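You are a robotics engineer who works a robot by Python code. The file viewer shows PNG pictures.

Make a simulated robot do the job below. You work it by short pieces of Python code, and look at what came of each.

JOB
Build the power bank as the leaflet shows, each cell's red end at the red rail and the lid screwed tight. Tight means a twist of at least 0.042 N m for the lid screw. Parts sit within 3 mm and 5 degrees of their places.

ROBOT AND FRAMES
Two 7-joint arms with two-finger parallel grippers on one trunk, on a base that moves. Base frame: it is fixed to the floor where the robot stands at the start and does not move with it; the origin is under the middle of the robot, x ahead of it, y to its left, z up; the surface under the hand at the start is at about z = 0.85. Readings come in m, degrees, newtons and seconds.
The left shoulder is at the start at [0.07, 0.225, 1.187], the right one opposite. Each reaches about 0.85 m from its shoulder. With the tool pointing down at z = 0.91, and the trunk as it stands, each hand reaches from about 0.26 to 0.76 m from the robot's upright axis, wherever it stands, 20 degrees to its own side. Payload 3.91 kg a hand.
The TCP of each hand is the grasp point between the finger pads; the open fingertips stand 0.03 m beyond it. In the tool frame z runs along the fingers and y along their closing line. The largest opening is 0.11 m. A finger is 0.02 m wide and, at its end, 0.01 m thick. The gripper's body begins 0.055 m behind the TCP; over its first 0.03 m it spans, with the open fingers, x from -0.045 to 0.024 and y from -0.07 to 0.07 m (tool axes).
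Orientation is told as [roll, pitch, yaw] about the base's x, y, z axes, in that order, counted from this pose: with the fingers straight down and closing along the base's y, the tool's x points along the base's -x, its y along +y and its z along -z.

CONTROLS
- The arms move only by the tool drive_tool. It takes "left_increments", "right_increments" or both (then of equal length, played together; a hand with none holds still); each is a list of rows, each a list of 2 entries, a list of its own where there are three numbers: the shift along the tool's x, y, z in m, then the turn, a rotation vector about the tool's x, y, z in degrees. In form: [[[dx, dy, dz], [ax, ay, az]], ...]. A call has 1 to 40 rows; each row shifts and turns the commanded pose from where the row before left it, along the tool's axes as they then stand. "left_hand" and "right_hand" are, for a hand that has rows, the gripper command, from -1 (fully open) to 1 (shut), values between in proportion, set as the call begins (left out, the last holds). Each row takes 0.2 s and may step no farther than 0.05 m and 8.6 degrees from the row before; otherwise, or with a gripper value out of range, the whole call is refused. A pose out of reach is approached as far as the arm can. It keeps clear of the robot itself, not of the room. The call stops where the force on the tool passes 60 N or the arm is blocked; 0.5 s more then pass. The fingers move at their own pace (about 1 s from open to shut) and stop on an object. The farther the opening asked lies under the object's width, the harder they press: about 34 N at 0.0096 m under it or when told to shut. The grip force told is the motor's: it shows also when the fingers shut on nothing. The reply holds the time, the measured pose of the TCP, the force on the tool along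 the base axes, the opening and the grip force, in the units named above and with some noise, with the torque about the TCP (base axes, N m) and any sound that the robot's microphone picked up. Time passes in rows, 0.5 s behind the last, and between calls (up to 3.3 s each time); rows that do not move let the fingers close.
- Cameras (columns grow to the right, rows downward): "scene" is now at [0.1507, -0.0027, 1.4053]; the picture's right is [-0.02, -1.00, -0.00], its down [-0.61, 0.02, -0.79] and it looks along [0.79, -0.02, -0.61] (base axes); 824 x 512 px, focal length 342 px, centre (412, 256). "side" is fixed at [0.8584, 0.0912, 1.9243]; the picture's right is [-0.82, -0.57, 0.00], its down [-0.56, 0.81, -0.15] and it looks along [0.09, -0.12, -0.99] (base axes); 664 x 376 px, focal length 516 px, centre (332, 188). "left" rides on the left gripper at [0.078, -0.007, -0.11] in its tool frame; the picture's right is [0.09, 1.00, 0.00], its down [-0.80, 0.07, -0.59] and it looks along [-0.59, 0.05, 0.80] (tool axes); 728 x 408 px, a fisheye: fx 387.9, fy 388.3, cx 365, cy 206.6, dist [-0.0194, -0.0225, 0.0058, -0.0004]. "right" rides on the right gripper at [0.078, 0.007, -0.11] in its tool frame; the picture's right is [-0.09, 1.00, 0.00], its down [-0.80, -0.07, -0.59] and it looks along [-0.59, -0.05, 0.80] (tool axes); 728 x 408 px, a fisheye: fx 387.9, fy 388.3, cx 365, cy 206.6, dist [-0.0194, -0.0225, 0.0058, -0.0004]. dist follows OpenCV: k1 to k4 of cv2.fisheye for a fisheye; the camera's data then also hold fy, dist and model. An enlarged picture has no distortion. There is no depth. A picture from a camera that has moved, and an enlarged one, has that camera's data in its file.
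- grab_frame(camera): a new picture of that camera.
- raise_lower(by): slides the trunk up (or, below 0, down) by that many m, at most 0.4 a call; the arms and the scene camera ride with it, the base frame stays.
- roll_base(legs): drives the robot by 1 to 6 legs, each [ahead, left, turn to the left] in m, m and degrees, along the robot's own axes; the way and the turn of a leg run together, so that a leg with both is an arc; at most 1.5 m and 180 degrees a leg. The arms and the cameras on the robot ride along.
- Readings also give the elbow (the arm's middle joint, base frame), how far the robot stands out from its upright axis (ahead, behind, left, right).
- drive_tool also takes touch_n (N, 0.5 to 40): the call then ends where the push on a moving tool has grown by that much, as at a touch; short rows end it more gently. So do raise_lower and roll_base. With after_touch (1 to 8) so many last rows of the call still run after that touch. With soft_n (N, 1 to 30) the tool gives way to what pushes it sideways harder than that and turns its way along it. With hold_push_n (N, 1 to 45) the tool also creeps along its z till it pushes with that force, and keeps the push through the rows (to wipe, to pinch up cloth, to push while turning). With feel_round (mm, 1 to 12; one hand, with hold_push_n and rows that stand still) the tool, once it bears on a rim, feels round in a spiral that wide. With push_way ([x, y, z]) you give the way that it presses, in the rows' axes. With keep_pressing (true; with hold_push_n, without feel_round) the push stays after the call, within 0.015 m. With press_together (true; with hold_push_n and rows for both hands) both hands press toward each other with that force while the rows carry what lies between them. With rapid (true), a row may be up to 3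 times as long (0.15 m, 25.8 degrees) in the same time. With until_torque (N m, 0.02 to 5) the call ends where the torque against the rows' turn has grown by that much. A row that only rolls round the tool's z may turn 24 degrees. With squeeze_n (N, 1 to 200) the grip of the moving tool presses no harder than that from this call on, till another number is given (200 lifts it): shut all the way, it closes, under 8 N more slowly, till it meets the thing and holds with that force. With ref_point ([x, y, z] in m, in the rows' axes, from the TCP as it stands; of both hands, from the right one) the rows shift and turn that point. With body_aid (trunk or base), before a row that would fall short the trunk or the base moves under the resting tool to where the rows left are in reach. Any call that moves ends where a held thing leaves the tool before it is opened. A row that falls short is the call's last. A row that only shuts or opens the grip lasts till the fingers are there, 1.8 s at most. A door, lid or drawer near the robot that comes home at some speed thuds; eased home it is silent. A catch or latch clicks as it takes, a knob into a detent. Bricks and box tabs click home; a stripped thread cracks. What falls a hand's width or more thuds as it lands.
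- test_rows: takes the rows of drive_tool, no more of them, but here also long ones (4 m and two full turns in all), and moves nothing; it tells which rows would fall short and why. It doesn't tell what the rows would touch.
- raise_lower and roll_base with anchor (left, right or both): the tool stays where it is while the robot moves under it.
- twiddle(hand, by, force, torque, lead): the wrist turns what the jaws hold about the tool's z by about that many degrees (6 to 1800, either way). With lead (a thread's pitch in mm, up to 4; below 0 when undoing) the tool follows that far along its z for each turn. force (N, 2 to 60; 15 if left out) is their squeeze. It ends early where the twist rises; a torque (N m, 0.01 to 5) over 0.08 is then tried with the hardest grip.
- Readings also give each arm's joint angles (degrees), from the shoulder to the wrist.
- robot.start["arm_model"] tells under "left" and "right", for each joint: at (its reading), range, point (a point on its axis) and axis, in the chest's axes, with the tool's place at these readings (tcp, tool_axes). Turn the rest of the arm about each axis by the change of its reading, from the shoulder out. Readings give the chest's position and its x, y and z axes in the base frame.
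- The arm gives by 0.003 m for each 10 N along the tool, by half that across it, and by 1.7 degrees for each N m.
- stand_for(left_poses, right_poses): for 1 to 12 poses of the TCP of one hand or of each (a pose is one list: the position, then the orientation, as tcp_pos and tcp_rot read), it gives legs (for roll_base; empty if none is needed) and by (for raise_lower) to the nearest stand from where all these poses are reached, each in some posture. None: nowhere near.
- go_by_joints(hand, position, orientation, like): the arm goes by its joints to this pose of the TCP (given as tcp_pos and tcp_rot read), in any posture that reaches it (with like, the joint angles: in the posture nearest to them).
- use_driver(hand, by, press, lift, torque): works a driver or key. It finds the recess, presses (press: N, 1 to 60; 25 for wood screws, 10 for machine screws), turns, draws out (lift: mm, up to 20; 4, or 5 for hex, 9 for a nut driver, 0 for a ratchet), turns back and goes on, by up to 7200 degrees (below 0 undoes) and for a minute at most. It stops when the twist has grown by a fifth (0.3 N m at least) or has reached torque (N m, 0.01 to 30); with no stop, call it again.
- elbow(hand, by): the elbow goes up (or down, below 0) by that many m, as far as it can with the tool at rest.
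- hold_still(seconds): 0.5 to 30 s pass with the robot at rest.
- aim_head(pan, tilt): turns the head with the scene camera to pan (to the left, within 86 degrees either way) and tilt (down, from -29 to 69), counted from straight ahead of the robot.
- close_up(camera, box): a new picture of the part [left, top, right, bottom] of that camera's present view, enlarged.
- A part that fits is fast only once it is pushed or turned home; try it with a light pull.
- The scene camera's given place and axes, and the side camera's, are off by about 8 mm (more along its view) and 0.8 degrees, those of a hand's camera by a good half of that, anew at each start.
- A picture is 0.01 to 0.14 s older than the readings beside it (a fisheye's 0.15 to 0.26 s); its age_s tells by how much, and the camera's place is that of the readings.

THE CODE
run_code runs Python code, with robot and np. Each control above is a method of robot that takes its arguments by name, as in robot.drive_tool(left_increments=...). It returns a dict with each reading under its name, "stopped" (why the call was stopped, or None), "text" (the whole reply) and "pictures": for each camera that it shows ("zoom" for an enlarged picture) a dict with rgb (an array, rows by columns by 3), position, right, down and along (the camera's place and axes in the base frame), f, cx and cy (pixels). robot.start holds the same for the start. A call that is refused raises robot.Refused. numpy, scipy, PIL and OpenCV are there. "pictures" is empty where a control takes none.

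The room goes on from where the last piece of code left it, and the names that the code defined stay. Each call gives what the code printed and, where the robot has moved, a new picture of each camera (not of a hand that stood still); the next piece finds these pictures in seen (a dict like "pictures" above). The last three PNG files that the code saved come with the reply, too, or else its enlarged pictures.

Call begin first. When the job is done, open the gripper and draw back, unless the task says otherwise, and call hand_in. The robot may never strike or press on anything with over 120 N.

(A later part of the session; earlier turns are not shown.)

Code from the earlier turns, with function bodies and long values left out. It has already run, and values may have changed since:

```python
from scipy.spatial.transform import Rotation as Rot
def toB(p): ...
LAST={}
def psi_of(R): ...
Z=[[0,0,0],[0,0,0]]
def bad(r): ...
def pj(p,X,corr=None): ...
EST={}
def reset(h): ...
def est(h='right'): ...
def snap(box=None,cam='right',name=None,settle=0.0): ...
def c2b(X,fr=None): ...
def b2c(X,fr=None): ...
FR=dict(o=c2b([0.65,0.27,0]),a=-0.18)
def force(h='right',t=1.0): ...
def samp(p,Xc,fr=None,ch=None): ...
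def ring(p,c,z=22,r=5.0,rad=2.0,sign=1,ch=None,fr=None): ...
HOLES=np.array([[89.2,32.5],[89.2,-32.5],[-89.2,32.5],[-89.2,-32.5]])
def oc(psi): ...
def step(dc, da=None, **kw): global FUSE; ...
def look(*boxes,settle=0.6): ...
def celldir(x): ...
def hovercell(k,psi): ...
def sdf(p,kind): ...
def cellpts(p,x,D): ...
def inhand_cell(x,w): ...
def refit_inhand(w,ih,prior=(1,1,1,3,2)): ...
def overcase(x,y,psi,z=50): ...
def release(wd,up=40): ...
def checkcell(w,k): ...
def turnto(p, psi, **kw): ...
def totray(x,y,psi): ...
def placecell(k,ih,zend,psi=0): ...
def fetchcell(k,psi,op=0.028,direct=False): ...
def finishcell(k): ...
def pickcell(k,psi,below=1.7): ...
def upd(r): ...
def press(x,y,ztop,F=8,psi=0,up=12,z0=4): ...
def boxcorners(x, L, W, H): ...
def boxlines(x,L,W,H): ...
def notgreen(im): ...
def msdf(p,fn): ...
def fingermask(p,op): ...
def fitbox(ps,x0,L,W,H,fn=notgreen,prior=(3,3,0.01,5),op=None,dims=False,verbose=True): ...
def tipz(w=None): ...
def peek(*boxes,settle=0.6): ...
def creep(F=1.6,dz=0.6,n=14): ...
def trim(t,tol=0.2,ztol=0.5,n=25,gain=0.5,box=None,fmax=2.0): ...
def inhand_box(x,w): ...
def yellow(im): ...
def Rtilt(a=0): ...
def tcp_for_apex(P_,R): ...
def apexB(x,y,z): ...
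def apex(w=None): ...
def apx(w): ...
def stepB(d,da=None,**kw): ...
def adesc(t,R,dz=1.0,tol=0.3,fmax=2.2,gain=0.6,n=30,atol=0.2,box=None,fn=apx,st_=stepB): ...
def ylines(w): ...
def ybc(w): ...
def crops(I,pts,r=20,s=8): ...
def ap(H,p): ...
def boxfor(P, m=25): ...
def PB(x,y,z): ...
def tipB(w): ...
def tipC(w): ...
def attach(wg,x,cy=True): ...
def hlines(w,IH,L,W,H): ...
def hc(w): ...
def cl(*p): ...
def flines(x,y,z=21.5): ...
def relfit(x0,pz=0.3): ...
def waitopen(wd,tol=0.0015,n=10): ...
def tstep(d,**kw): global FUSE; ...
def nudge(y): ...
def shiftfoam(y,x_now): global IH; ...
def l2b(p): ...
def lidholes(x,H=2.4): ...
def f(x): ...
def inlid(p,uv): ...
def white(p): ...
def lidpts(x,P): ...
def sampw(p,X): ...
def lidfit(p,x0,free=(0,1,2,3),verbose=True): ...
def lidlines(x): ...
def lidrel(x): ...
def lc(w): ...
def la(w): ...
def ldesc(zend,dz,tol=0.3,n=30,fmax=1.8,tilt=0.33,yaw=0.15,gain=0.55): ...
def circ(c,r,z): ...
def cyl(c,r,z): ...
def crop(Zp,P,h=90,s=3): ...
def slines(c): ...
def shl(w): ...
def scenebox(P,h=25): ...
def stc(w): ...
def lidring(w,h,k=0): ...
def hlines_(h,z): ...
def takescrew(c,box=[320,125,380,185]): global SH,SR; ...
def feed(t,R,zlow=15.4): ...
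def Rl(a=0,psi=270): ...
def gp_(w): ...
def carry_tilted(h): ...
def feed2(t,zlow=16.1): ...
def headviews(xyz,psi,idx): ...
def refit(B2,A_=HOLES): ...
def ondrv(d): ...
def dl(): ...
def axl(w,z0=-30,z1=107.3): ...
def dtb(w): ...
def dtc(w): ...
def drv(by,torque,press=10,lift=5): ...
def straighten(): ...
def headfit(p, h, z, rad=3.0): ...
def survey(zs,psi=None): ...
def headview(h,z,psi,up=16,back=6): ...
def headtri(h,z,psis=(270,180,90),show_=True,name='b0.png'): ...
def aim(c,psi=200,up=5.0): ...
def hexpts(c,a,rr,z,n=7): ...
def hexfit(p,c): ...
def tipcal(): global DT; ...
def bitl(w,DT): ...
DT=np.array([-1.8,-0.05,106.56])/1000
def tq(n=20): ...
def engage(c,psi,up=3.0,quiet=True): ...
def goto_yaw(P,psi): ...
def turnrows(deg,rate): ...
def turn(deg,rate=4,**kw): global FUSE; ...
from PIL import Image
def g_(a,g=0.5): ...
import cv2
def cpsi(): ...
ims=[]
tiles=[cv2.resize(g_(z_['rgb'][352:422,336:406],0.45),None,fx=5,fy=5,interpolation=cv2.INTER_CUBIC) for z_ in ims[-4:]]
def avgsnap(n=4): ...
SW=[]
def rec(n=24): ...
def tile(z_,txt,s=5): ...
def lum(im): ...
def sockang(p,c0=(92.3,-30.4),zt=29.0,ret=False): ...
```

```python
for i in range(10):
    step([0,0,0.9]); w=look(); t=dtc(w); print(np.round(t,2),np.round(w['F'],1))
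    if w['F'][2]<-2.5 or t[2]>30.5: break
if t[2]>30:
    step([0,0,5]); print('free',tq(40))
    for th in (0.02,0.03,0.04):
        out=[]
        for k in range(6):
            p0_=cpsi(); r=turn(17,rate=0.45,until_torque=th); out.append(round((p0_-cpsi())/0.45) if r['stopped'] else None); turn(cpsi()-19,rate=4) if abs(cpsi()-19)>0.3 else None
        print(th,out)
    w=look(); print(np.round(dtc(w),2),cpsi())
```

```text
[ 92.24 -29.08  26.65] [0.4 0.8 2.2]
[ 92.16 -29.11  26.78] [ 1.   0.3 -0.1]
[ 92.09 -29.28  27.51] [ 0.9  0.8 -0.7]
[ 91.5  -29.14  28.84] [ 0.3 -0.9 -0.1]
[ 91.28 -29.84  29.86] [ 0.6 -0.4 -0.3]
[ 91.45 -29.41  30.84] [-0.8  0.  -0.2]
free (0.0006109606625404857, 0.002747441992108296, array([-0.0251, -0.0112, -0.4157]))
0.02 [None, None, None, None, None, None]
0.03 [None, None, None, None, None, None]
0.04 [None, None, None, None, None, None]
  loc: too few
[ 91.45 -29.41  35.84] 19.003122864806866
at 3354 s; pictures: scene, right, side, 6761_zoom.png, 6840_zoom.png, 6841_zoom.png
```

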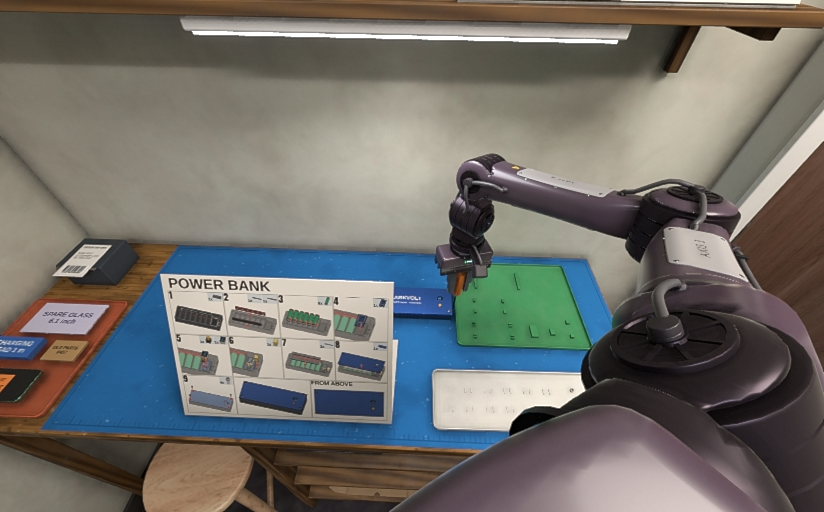

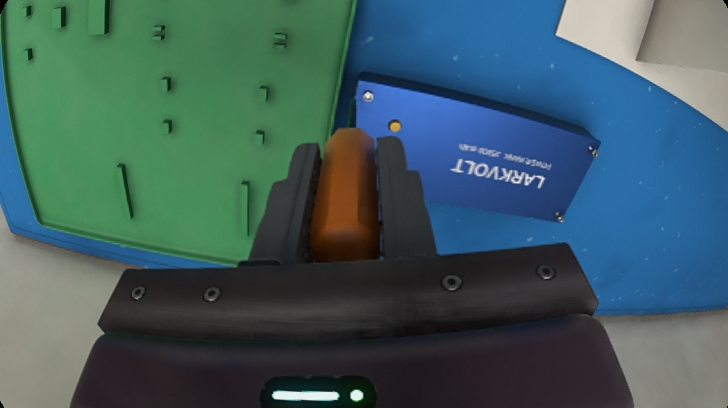

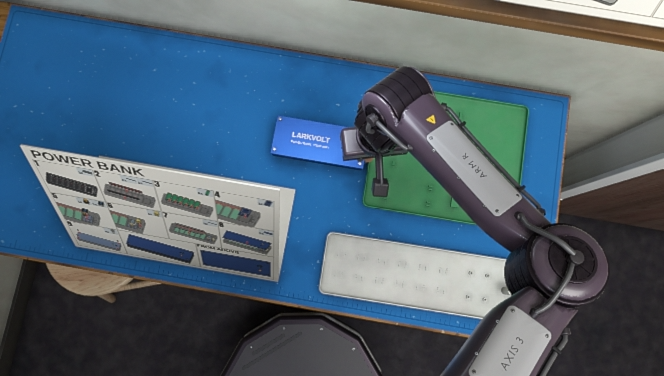

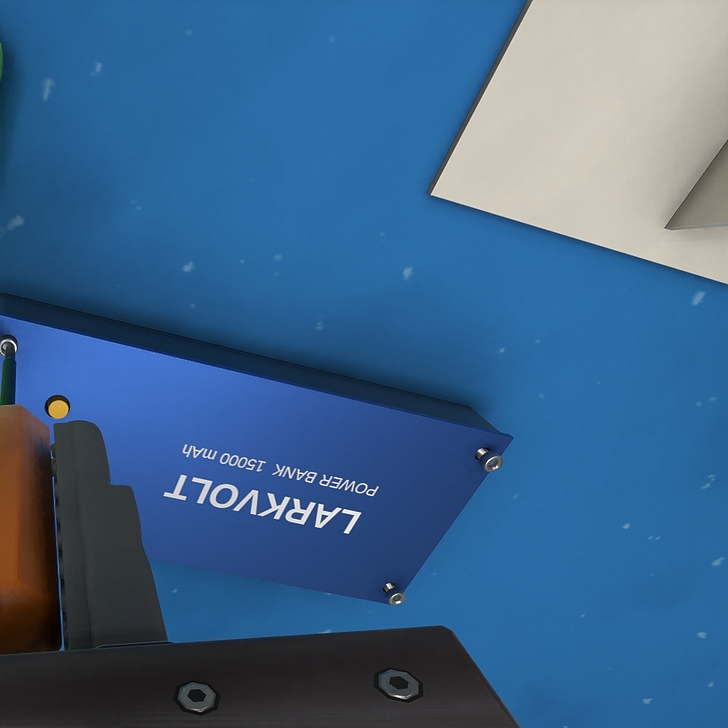

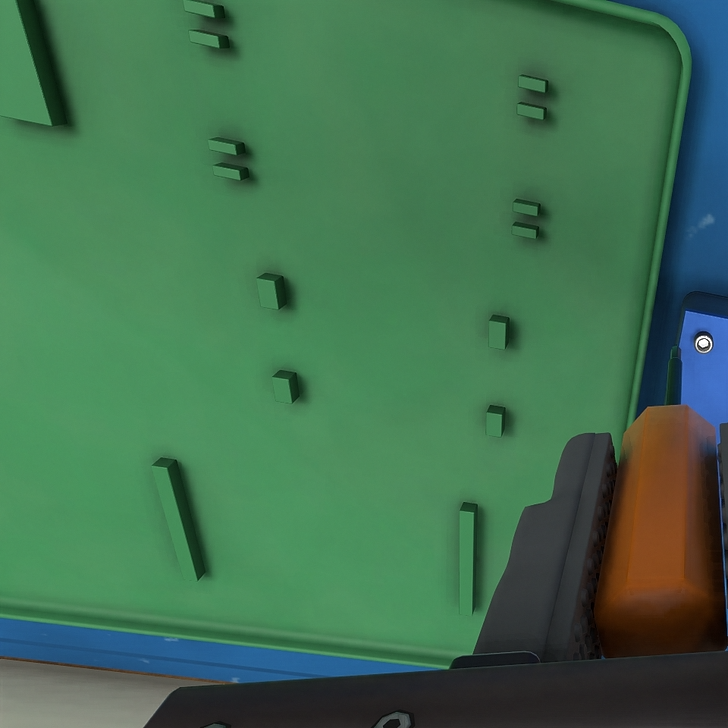

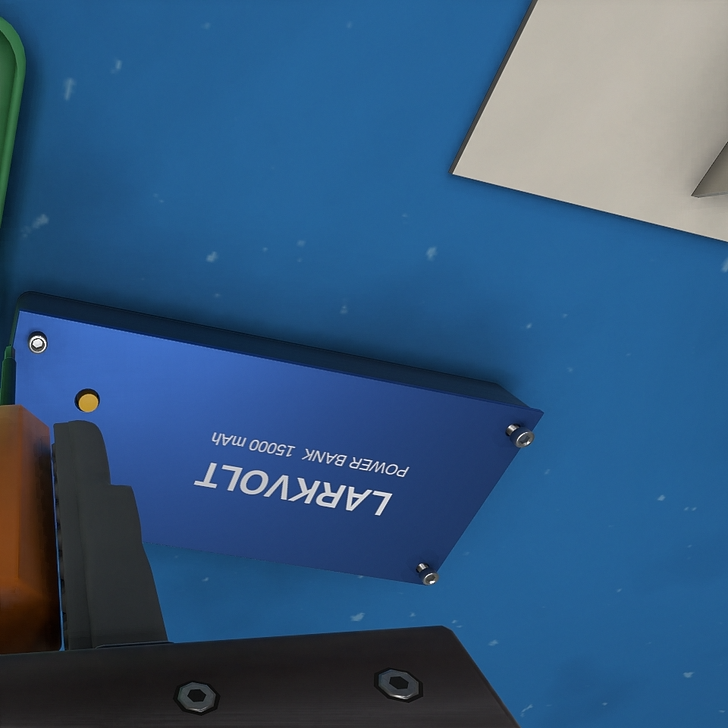

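```python
reset('right'); step([0,0,8]); w=look(); print(w['ok'],w['n'],np.round(dtc(w),2),psi_of(w['R']))
def turn(deg,rate=4,feed=0.0,**kw):
    # about the driver's own axis; angles in whole tenths of a degree
    n=max(1,int(np.ceil(abs(deg)/rate-1e-6))); cum=np.round(np.linspace(0,deg,n+1),1); fz=np.round(np.linspace(0,feed,n+1),1)
    rows=[[[0,0,round(float(f_)/1000,4)],[0,0,round(float(d),1)]] for d,f_ in zip(np.diff(cum),np.diff(fz))]
    r=upd(robot.drive_tool(right_increments=rows+[Z],ref_point=[round(float(v),4) for v in DT],**kw))
    if bad(r): reset('right'); return r
    e=EST['right']; tip=e['p']+e['R']@(DT+[0,0,fz[-1]/1000]); e['R']=e['R']@Rot.from_rotvec([0,0,np.radians(cum[-1])]).as_matrix(); e['p']=tip-e['R']@DT
    e['P']=e['P']+np.diag([(0.000002*abs(deg))**2]*3+[np.radians(0.002+0.0004*abs(deg))**2]*3)
    return r
for d in (-60,-60,-60,-60,240):
    turn(d,rate=8 if abs(d)>100 else 4); w=look(); print(d,w['ok'],w['n'],np.round(dtc(w),2),np.round(psi_of(w['R']),2))
```

```text
True 15 [100.79 -28.44  43.08] [ 0.1825  1.1843 16.8634]
-60 True 26 [101.23 -28.21  43.18] [ 1.24  0.43 77.11]
-60 True 21 [101.74 -29.01  43.56] [  1.06  -0.69 136.8 ]
-60 True 11 [101.27 -28.95  42.71] [  -0.03   -1.18 -163.29]
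-60 True 30 [100.86 -28.24  43.46] [  -1.01   -0.21 -102.88]
240 True 16 [100.81 -28.62  43.26] [ 0.33  1.14 17.11]
at 3377 s; pictures: scene, right, side, 6862_zoom.png, 6865_zoom.png, 6866_zoom.png
```

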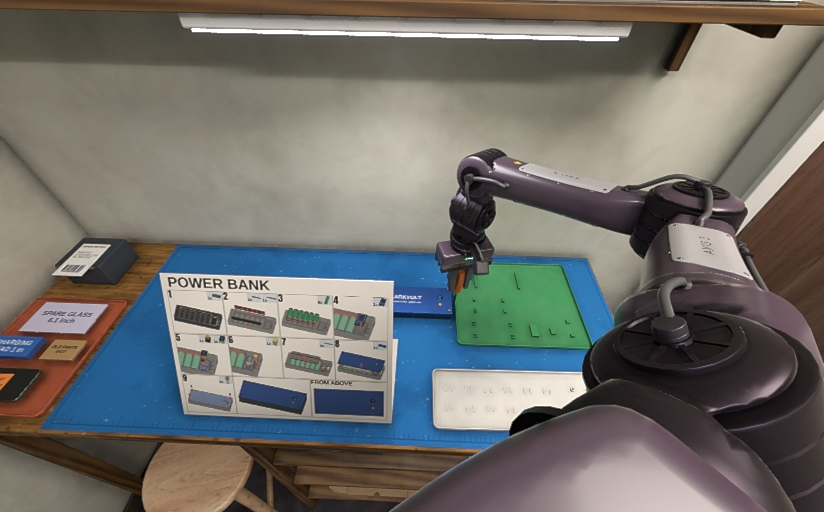

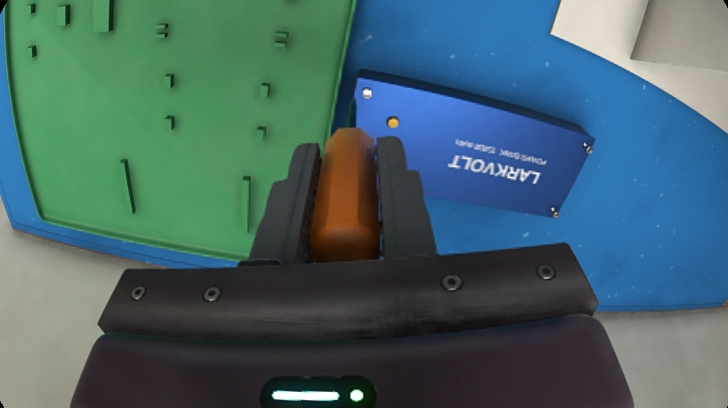

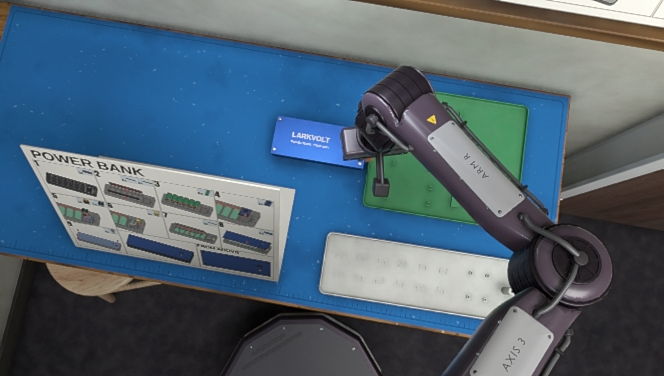

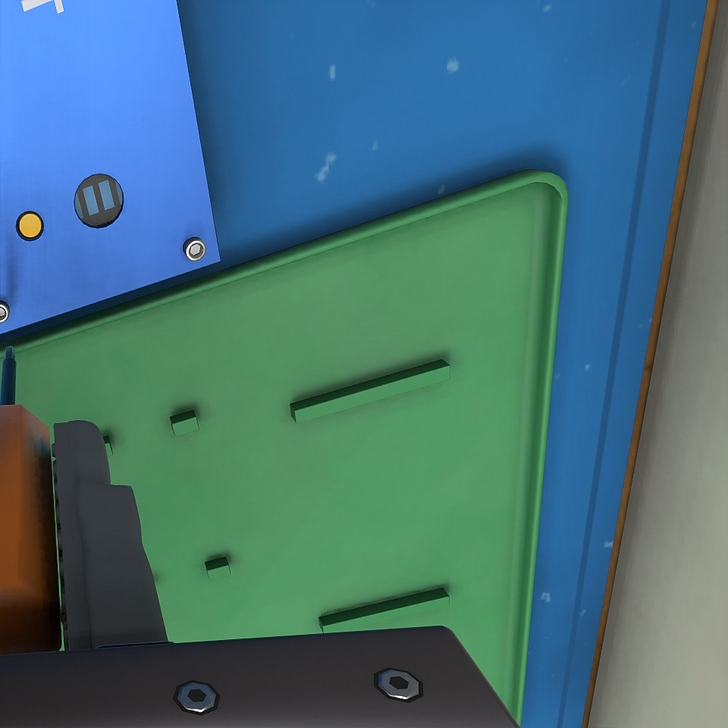

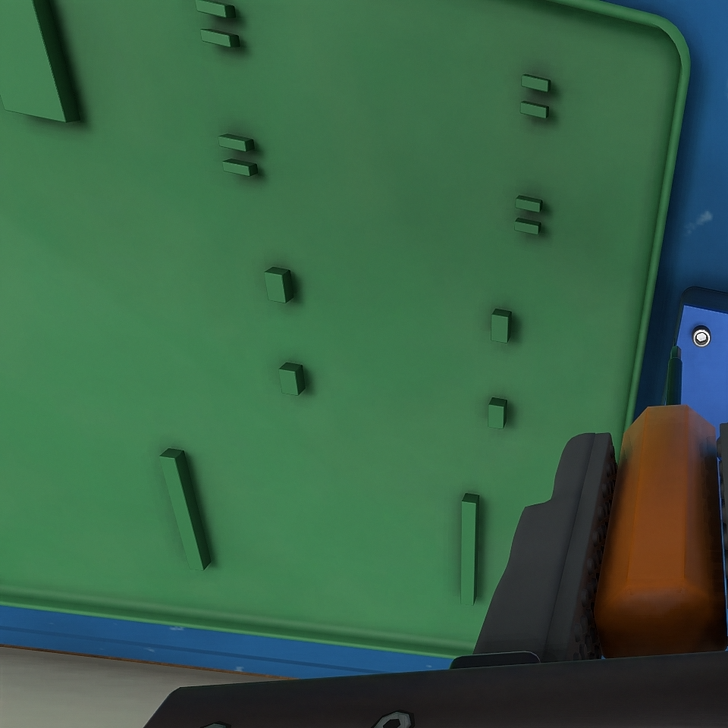

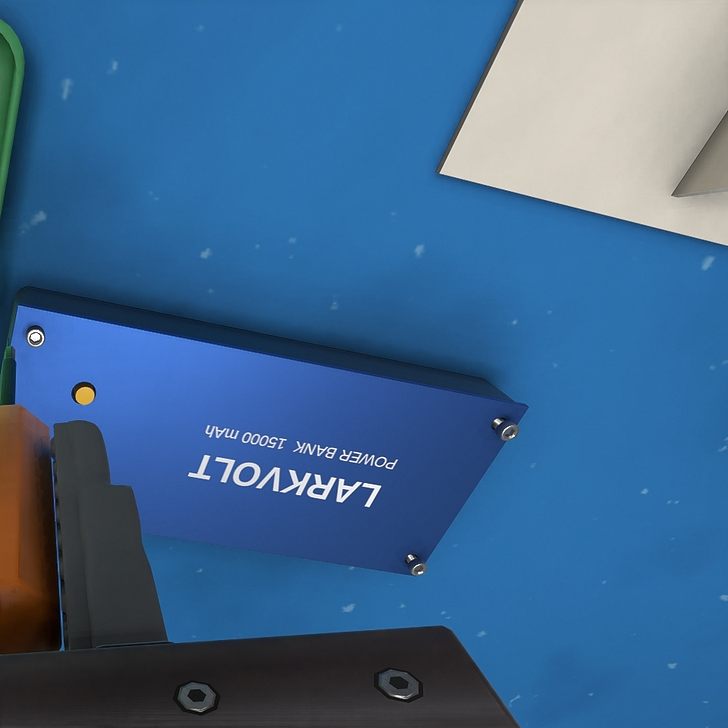

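```python
print(HOLES)
step([0,0,6])
goto_yaw(c2b([92,-30,50]),90); look()
HD={}; HA={}
for k,h,z in ((1,(92,-29.6),29.0),(0,(91,35.2),32.6)):
    c,ws=headtri(h,z,(90,180,270) if k==1 else (270,180,90),name='b%d.png'%k); HD[k]=c
    HA[k]=[hexfit(w['z'][0],c)[:2] for w in ws]; print(k,np.round(c,2),np.round(HA[k],2).tolist())
```

```text
[[ 89.2  32.5]
 [ 89.2 -32.5]
 [-89.2  32.5]
 [-89.2 -32.5]]
   25 [ 92.15 -29.55] 35.0
   15 [ 92.55 -29.8 ] 33.9
   29 [ 92.25 -29.75] 35.0
 head [ 92.33 -29.68  29.23] [0.15 0.24 0.16]
1 [ 92.33 -29.68  29.23] [[8.0, 30.0], [6.16, 30.0], [6.8, 30.0]]
   24 [91.75 35.15] 35.0
   16 [91.9  35.05] 34.6
   22 [91.7 35.1] 35.0
 head [91.79 35.11 32.68] [0.08 0.12 0.06]
0 [91.79 35.11 32.68] [[7.62, 40.0], [5.21, 40.0], [7.49, 40.0]]
at 3399 s; pictures: scene, right, side, b1.png, b0.png
```

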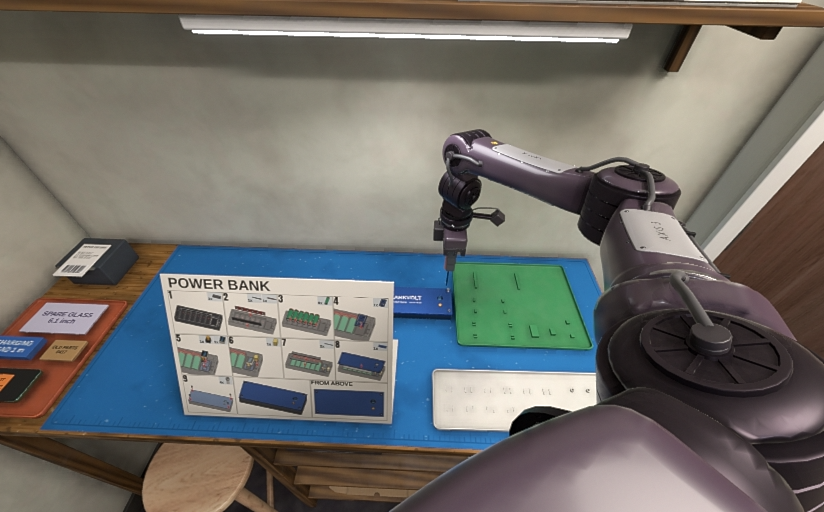

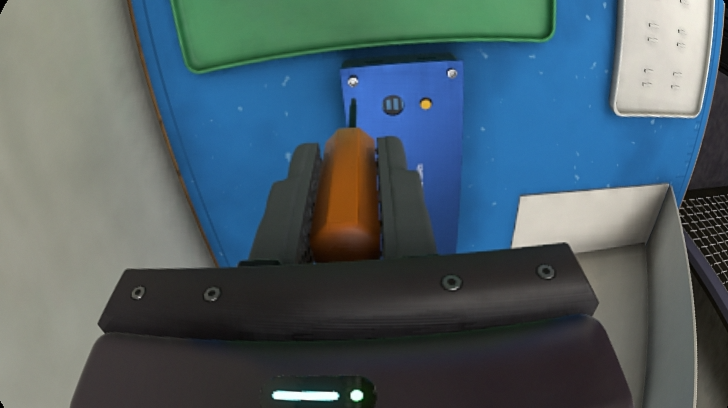

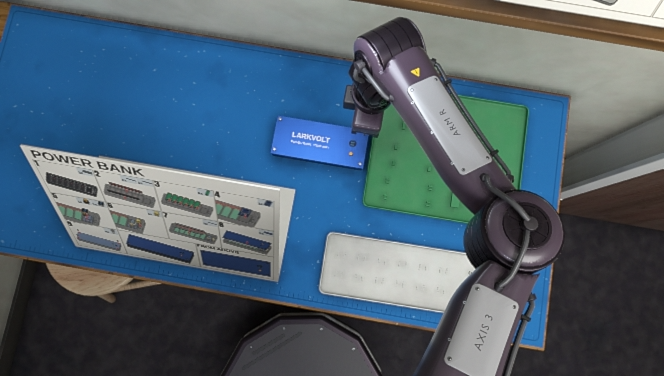

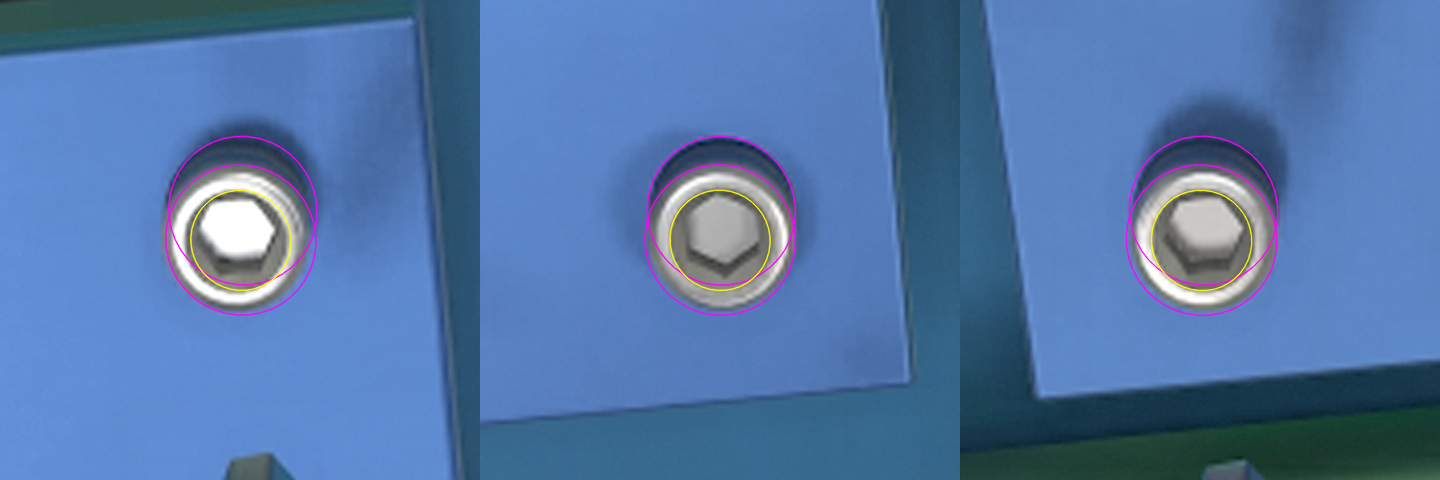

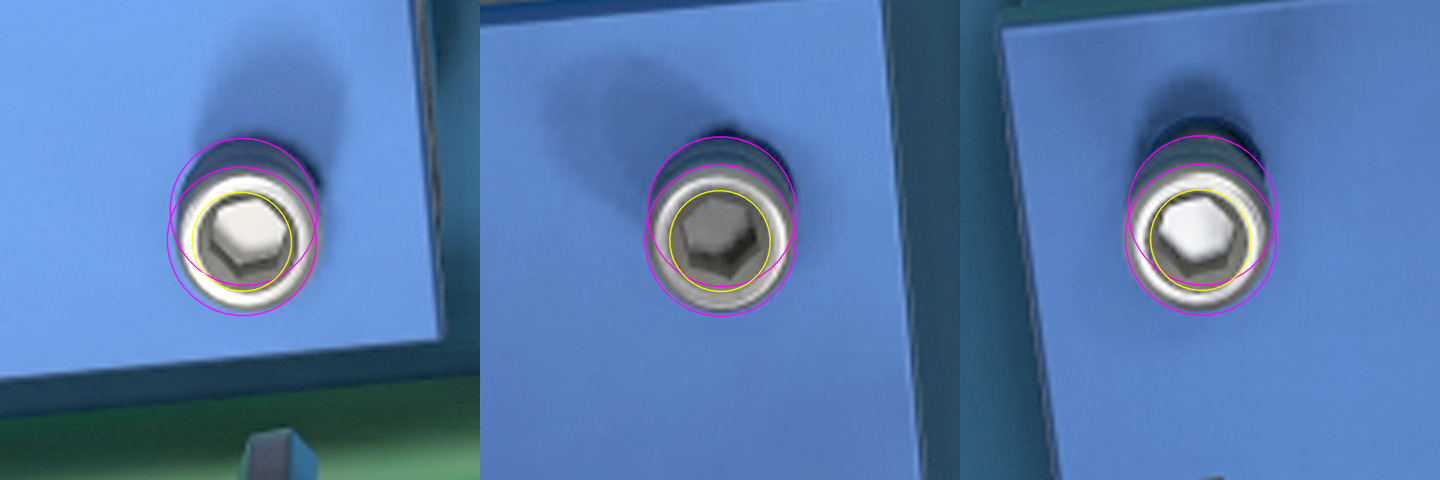

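```python
def cpsi():
    p_=psi_of(est()[1])[2]-FR['a']; return p_+360 if p_<-45 else p_
def drawout(ztop,quiet=True):
    for i in range(14):
        step([0,0,0.9]); w=look(settle=0.5); t=dtc(w); Fz=w['F'][2]+0.4
        if not quiet: print('   ^',np.round(t,2),np.round(w['F'],1))
        if Fz<-2.2:
            F_=force(); 
            if F_[2]+0.4<-1.8: print('   stuck',np.round(t,2),np.round(F_,1)); step([0,0,-0.9]); return False
        if t[2]>ztop+0.6: return True
    return False
def stroke(k,psi0,span=240,quiet=True):
    c=HD[k]; t,dp=engage(c,psi0,up=2.5,quiet=quiet)
    if dp<1.3: print('  not in'); return 'notin'
    tot=0; stp=None
    for part in (span/2+7,span/2+7):
        p0_=cpsi(); r=turn(part,rate=4,feed=0.25,until_torque=0.03)
        w=look(settle=0.5); tot+=p0_-cpsi(); t=dtc(w)
        if not quiet: print('   turned',round(tot),np.round(t,2),np.round(w['F'],1),w['n'])
        if bad(r): stp=r['stopped'] or 'reach'; break
    dz=max(tot-14,0)/360*0.7; HD[k]=np.array([t[0],t[1],c[2]-dz]); TURNED[k]=TURNED.get(k,0)+max(tot-14,0)
    print('  stroke',round(tot),'total',round(TURNED[k]),'tip',np.round(t,2),'F',np.round(w['F'],1),'psi',round(cpsi(),1),stp)
    if stp: return 'stop'
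    turn(-13,rate=4)
    return 'ok' if drawout(HD[k][2],quiet) else 'stuck'
TURNED={}
print(stroke(0,272.5,quiet=False))
c,ws=headtri(HD[0][:2],HD[0][2],(90,270)); print(np.round(c-HD[0],2),[hexfit(w['z'][0],c)[:2] for w in ws])
```

```text
> [92.11 35.77 36.2 ] [ 0.2 -0.4 -0.5] 27
  > [91.86 35.01 33.89] [ 0.2  1.  -0.2] 27
  > [92.51 35.43 32.83] [ 0.3 -0.1 -0.5] 25
  > [92.29 34.81 32.66] [ 0.4 -0.8 -0.6] 27
  > [92.19 34.82 32.7 ] [-0.2 -0.5 -0.2] 26
  > [92.23 34.79 32.67] [0.1 0.  0.2] 27
  > [91.84 35.13 32.49] [-0.  -0.1  0.4] 25
  > [91.62 35.58 32.4 ] [ 0.8  0.4 -0.1] 27
  > [91.65 35.27 32.36] [ 0.4 -0.1 -0.5] 25
  > [91.65 35.15 32.36] [ 0.9 -0.3  0.2] 25
  > [91.7  35.17 32.15] [-0.3 -0.1  3.7] 25
 engage psi 272.5 tip [91.7  35.17 32.15] depth 0.54 [-0.3 -0.1  3.7] steps 10
  not in
notin
R p [-428.5  369.5  995. ] rd [0. 0. 0.] rot [  0.1   0.3 -34.4] F [-0.7 -0.  -0.3] open 23.0 grip 32.4 q [ 105   55 -144   73  -52   19 -174]
    ['right hand out of reach, approached as far as the arm can: row 9 (row 9: joint 3, 7 at its end (1 is at the shoulder); short by 0.001 m and 7.0 degrees)']
Traceback (most recent call last):
  File "code223", line 28, in <module>
    c,ws=headtri(HD[0][:2],HD[0][2],(90,270)); print(np.round(c-HD[0],2),[hexfit(w['z'][0],c)[:2] for w in ws])
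         ~~~~~~~^^^^^^^^^^^^^^^^^^^^^^^^^^^^^
  File "code197", line 4, in headtri
    ws=[headview(h,z,p_) for p_ in psis]; ob=[]
        ~~~~~~~~^^^^^^^^
  File "code197", line 2, in headview
    Rv=oc(psi); go(c2b([h[0],h[1],z+up])-Rv@DT+Rv@[-back/1000,0,0],Rv); w=look(boxfor(c2b([h[0],h[1],z]),24)); return w
                ~~^^^^^^^^^^^^^^^^^^^^^^^^^^^^^^^^^^^^^^^^^^^^^^^^^^^^
  File "code23", line 47, in go
    if bad(r) and halt: raise Halt(r['stopped'])
                        ^^^^^^^^^^^^^^^^^^^^^^^^
Halt: None
at 3418 s; pictures: scene, right, side, 6944_zoom.png, 6947_zoom.png, 6948_zoom.png
```

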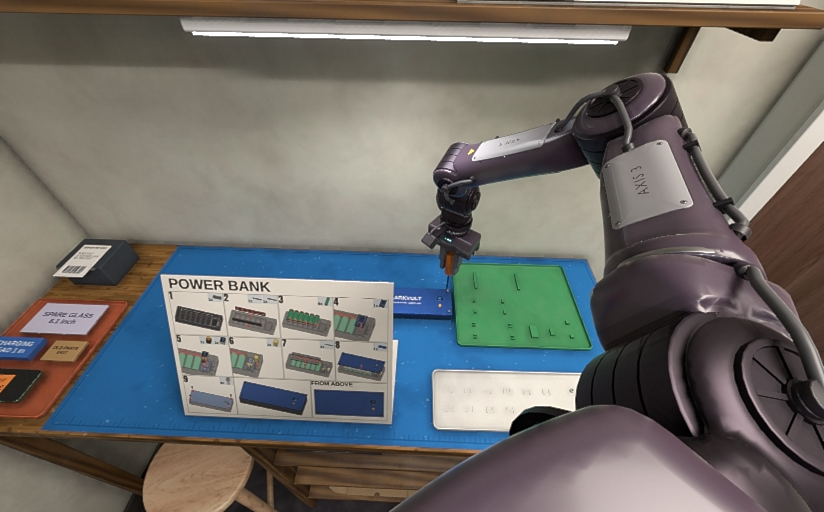

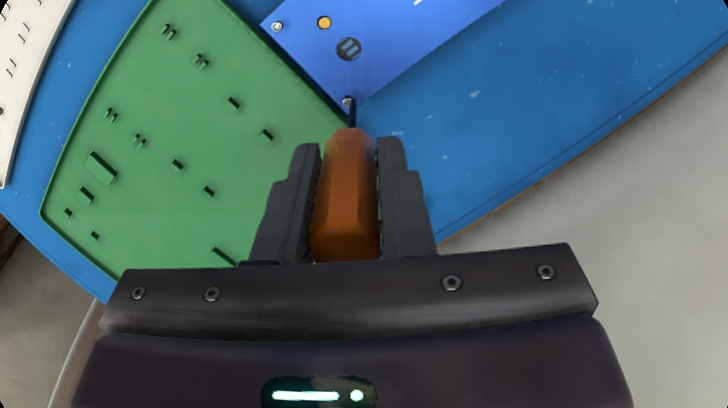

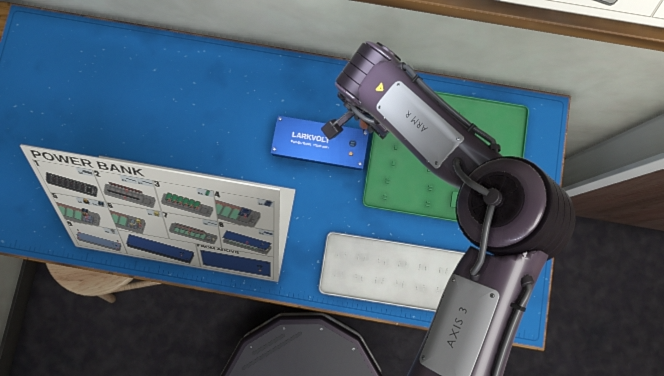

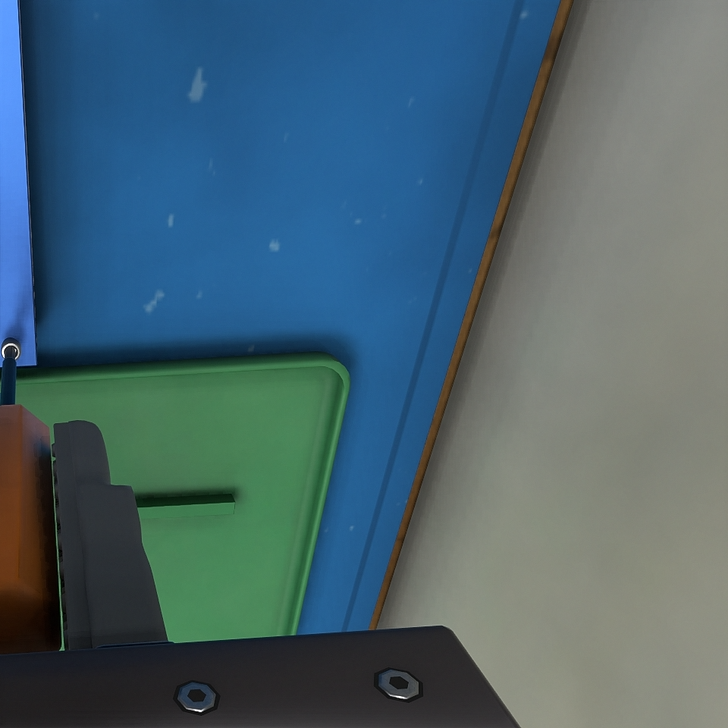

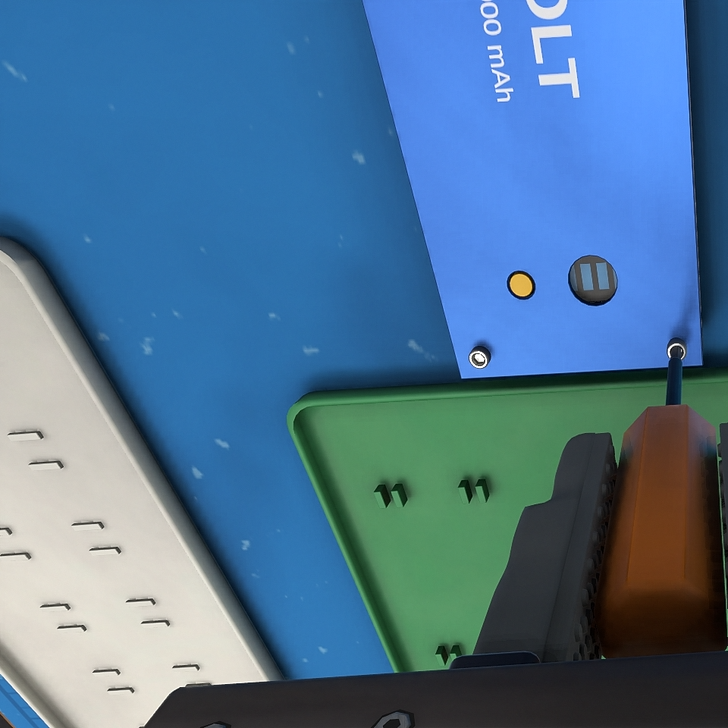

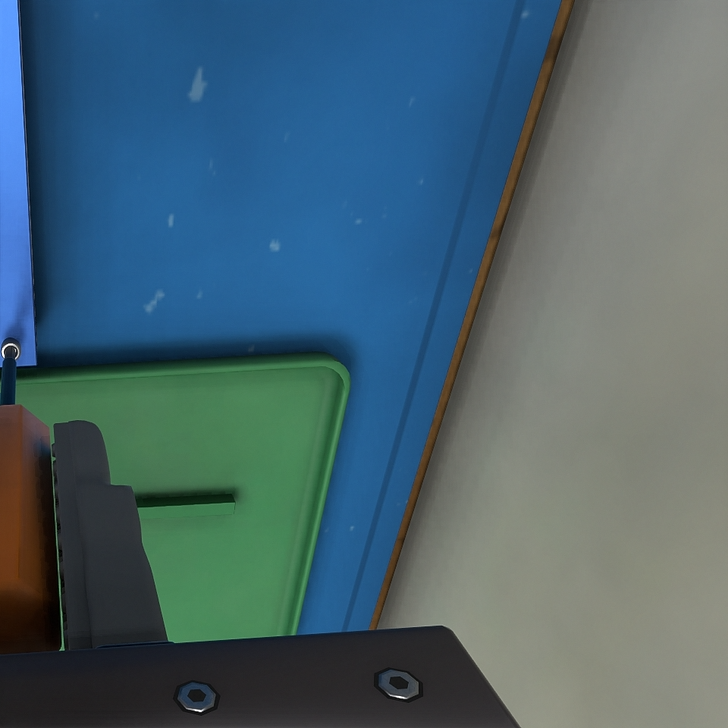

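```python
print(LAST['right_elbow'],toB(np.array(LAST['right_elbow'])),LAST['right_joint angles'],LAST['chest position'])
reset('right'); step([0,0,12]); w=look(); print(w['ok'],w['n'],np.round(dtc(w),2),psi_of(w['R']))
turn(120,rate=5); w=look(); print(w['ok'],w['n'],np.round(dtc(w),2),psi_of(w['R']),LAST['right_joint angles'],toB(np.array(LAST['right_elbow'])))
```

```text
[0.7396, -0.0587, 1.4144] [-0.2741  0.1683  1.4144] [105.4, 55.0, -143.7, 73.2, -51.7, 19.1, -173.7] [0.7042, 0.4656, 1.3824]
True 18 [87.17 35.61 46.44] [  0.1382   0.3506 -34.5812]
True 14 [88.16 35.31 46.35] [  -0.1716    0.0908 -154.5263] [91.2, 60.6, -114.8, 68.4, -67.7, 8.9, -65.0] [-0.2571  0.1654  1.3757]
at 3425 s; pictures: scene, right, side, 6954_zoom.png, 6957_zoom.png, 6958_zoom.png
```

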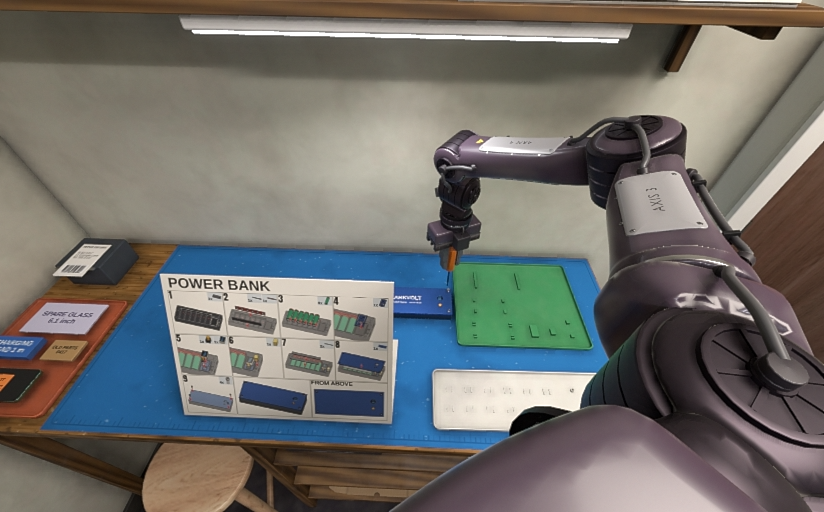

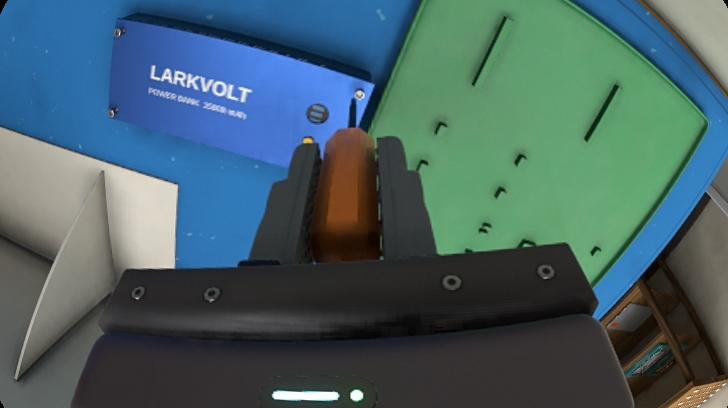

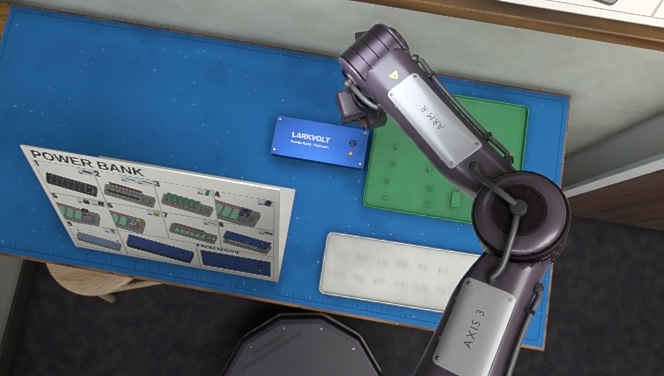

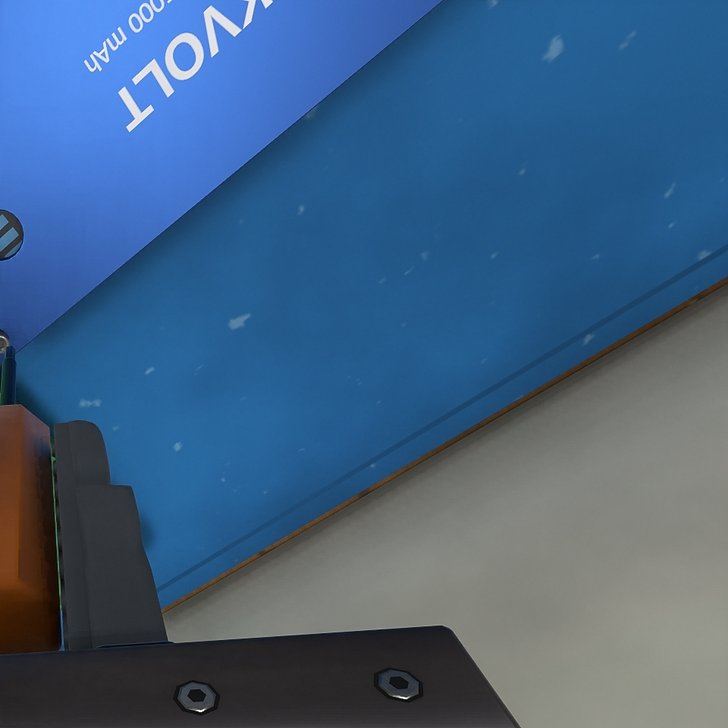

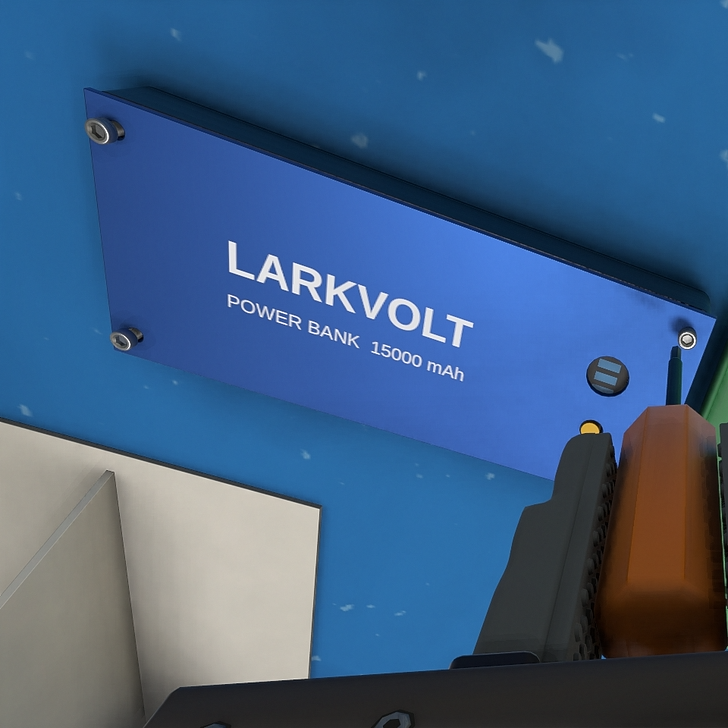

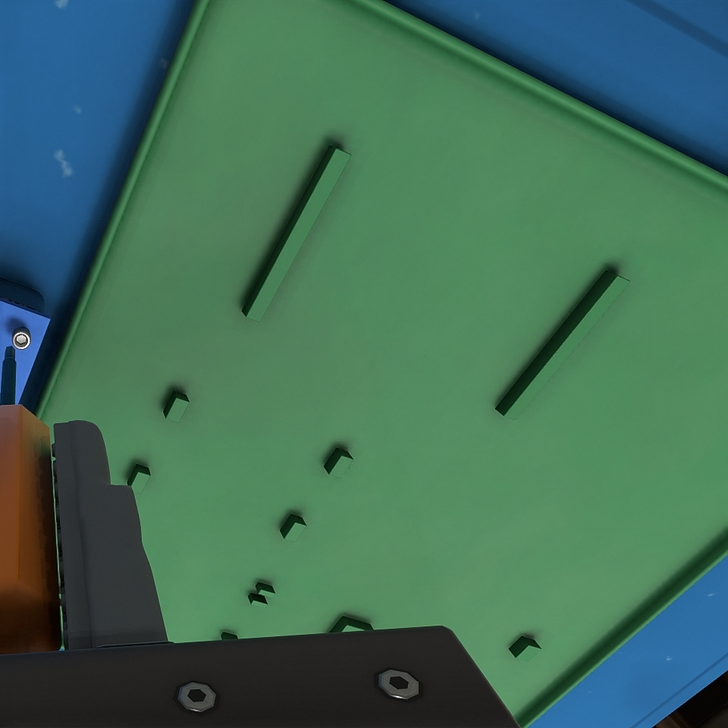

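```python
r=upd(robot.elbow(hand='right',by=-0.045)); reset('right'); w=look(); print(w['ok'],w['n'],np.round(dtc(w),2),LAST['right_joint angles'],LAST['right_elbow'])
def headview(h,z,psi,up=16,back=6):
    goto_yaw(c2b([h[0],h[1],z+up])+oc(psi)@[-back/1000,0,0],psi); w=look(boxfor(c2b([h[0],h[1],z]),24)); return w
c,ws=headtri(HD[0][:2],HD[0][2],(270,180,90),name='b0.png'); print(np.round(c-HD[0],2),[hexfit(w['z'][0],c)[:2] for w in ws]); HD[0]=c
p=snap([320,50,390,120]); tipw=est()[0]+est()[1]@DT; uv=pj(p,tipw[None])[0]; print(uv)
a=cv2.resize(g_(p['rgb'][437:557,300:420],0.6),None,fx=6,fy=6,interpolation=cv2.INTER_CUBIC).copy()
for k_ in range(6):
    t0,t1=np.radians([7.5+60*k_,67.5+60*k_])
cv2.drawMarker(a,(int((uv[0]-300)*6),int((uv[1]-437)*6)),(255,0,0),0,20,1)
th=np.linspace(0,2*np.pi,60); cir=pj(p,tipw[None]+(est()[1]@np.array([np.cos(th),np.sin(th),0*th])*0.00165).T)
cv2.polylines(a,[((cir-[300,437])*6).astype(np.int32)],True,(255,255,0),1)
Image.fromarray(a).save('b1.png')
```

```text
True 14 [88.07 35.54 46.47] [73.9, 61.8, -86.7, 64.9, -76.7, -2.4, -71.9] [0.712, -0.0608, 1.34]
   26 [91.64 35.16] 35.0
   15 [91.64 35.16] 34.9
   24 [91.74 35.11] 35.0
 head [91.67 35.13 32.55] [0.03 0.04 0.03]
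[-0.12  0.02 -0.13] [(np.float64(8.319217441261207), np.float64(42.0)), (np.float64(5.413295124306673), np.float64(40.0)), (np.float64(8.239669140506061), np.float64(42.0))]
[361.658  497.0033]
at 3437 s; pictures: scene, right, side, b0.png, b1.png
```

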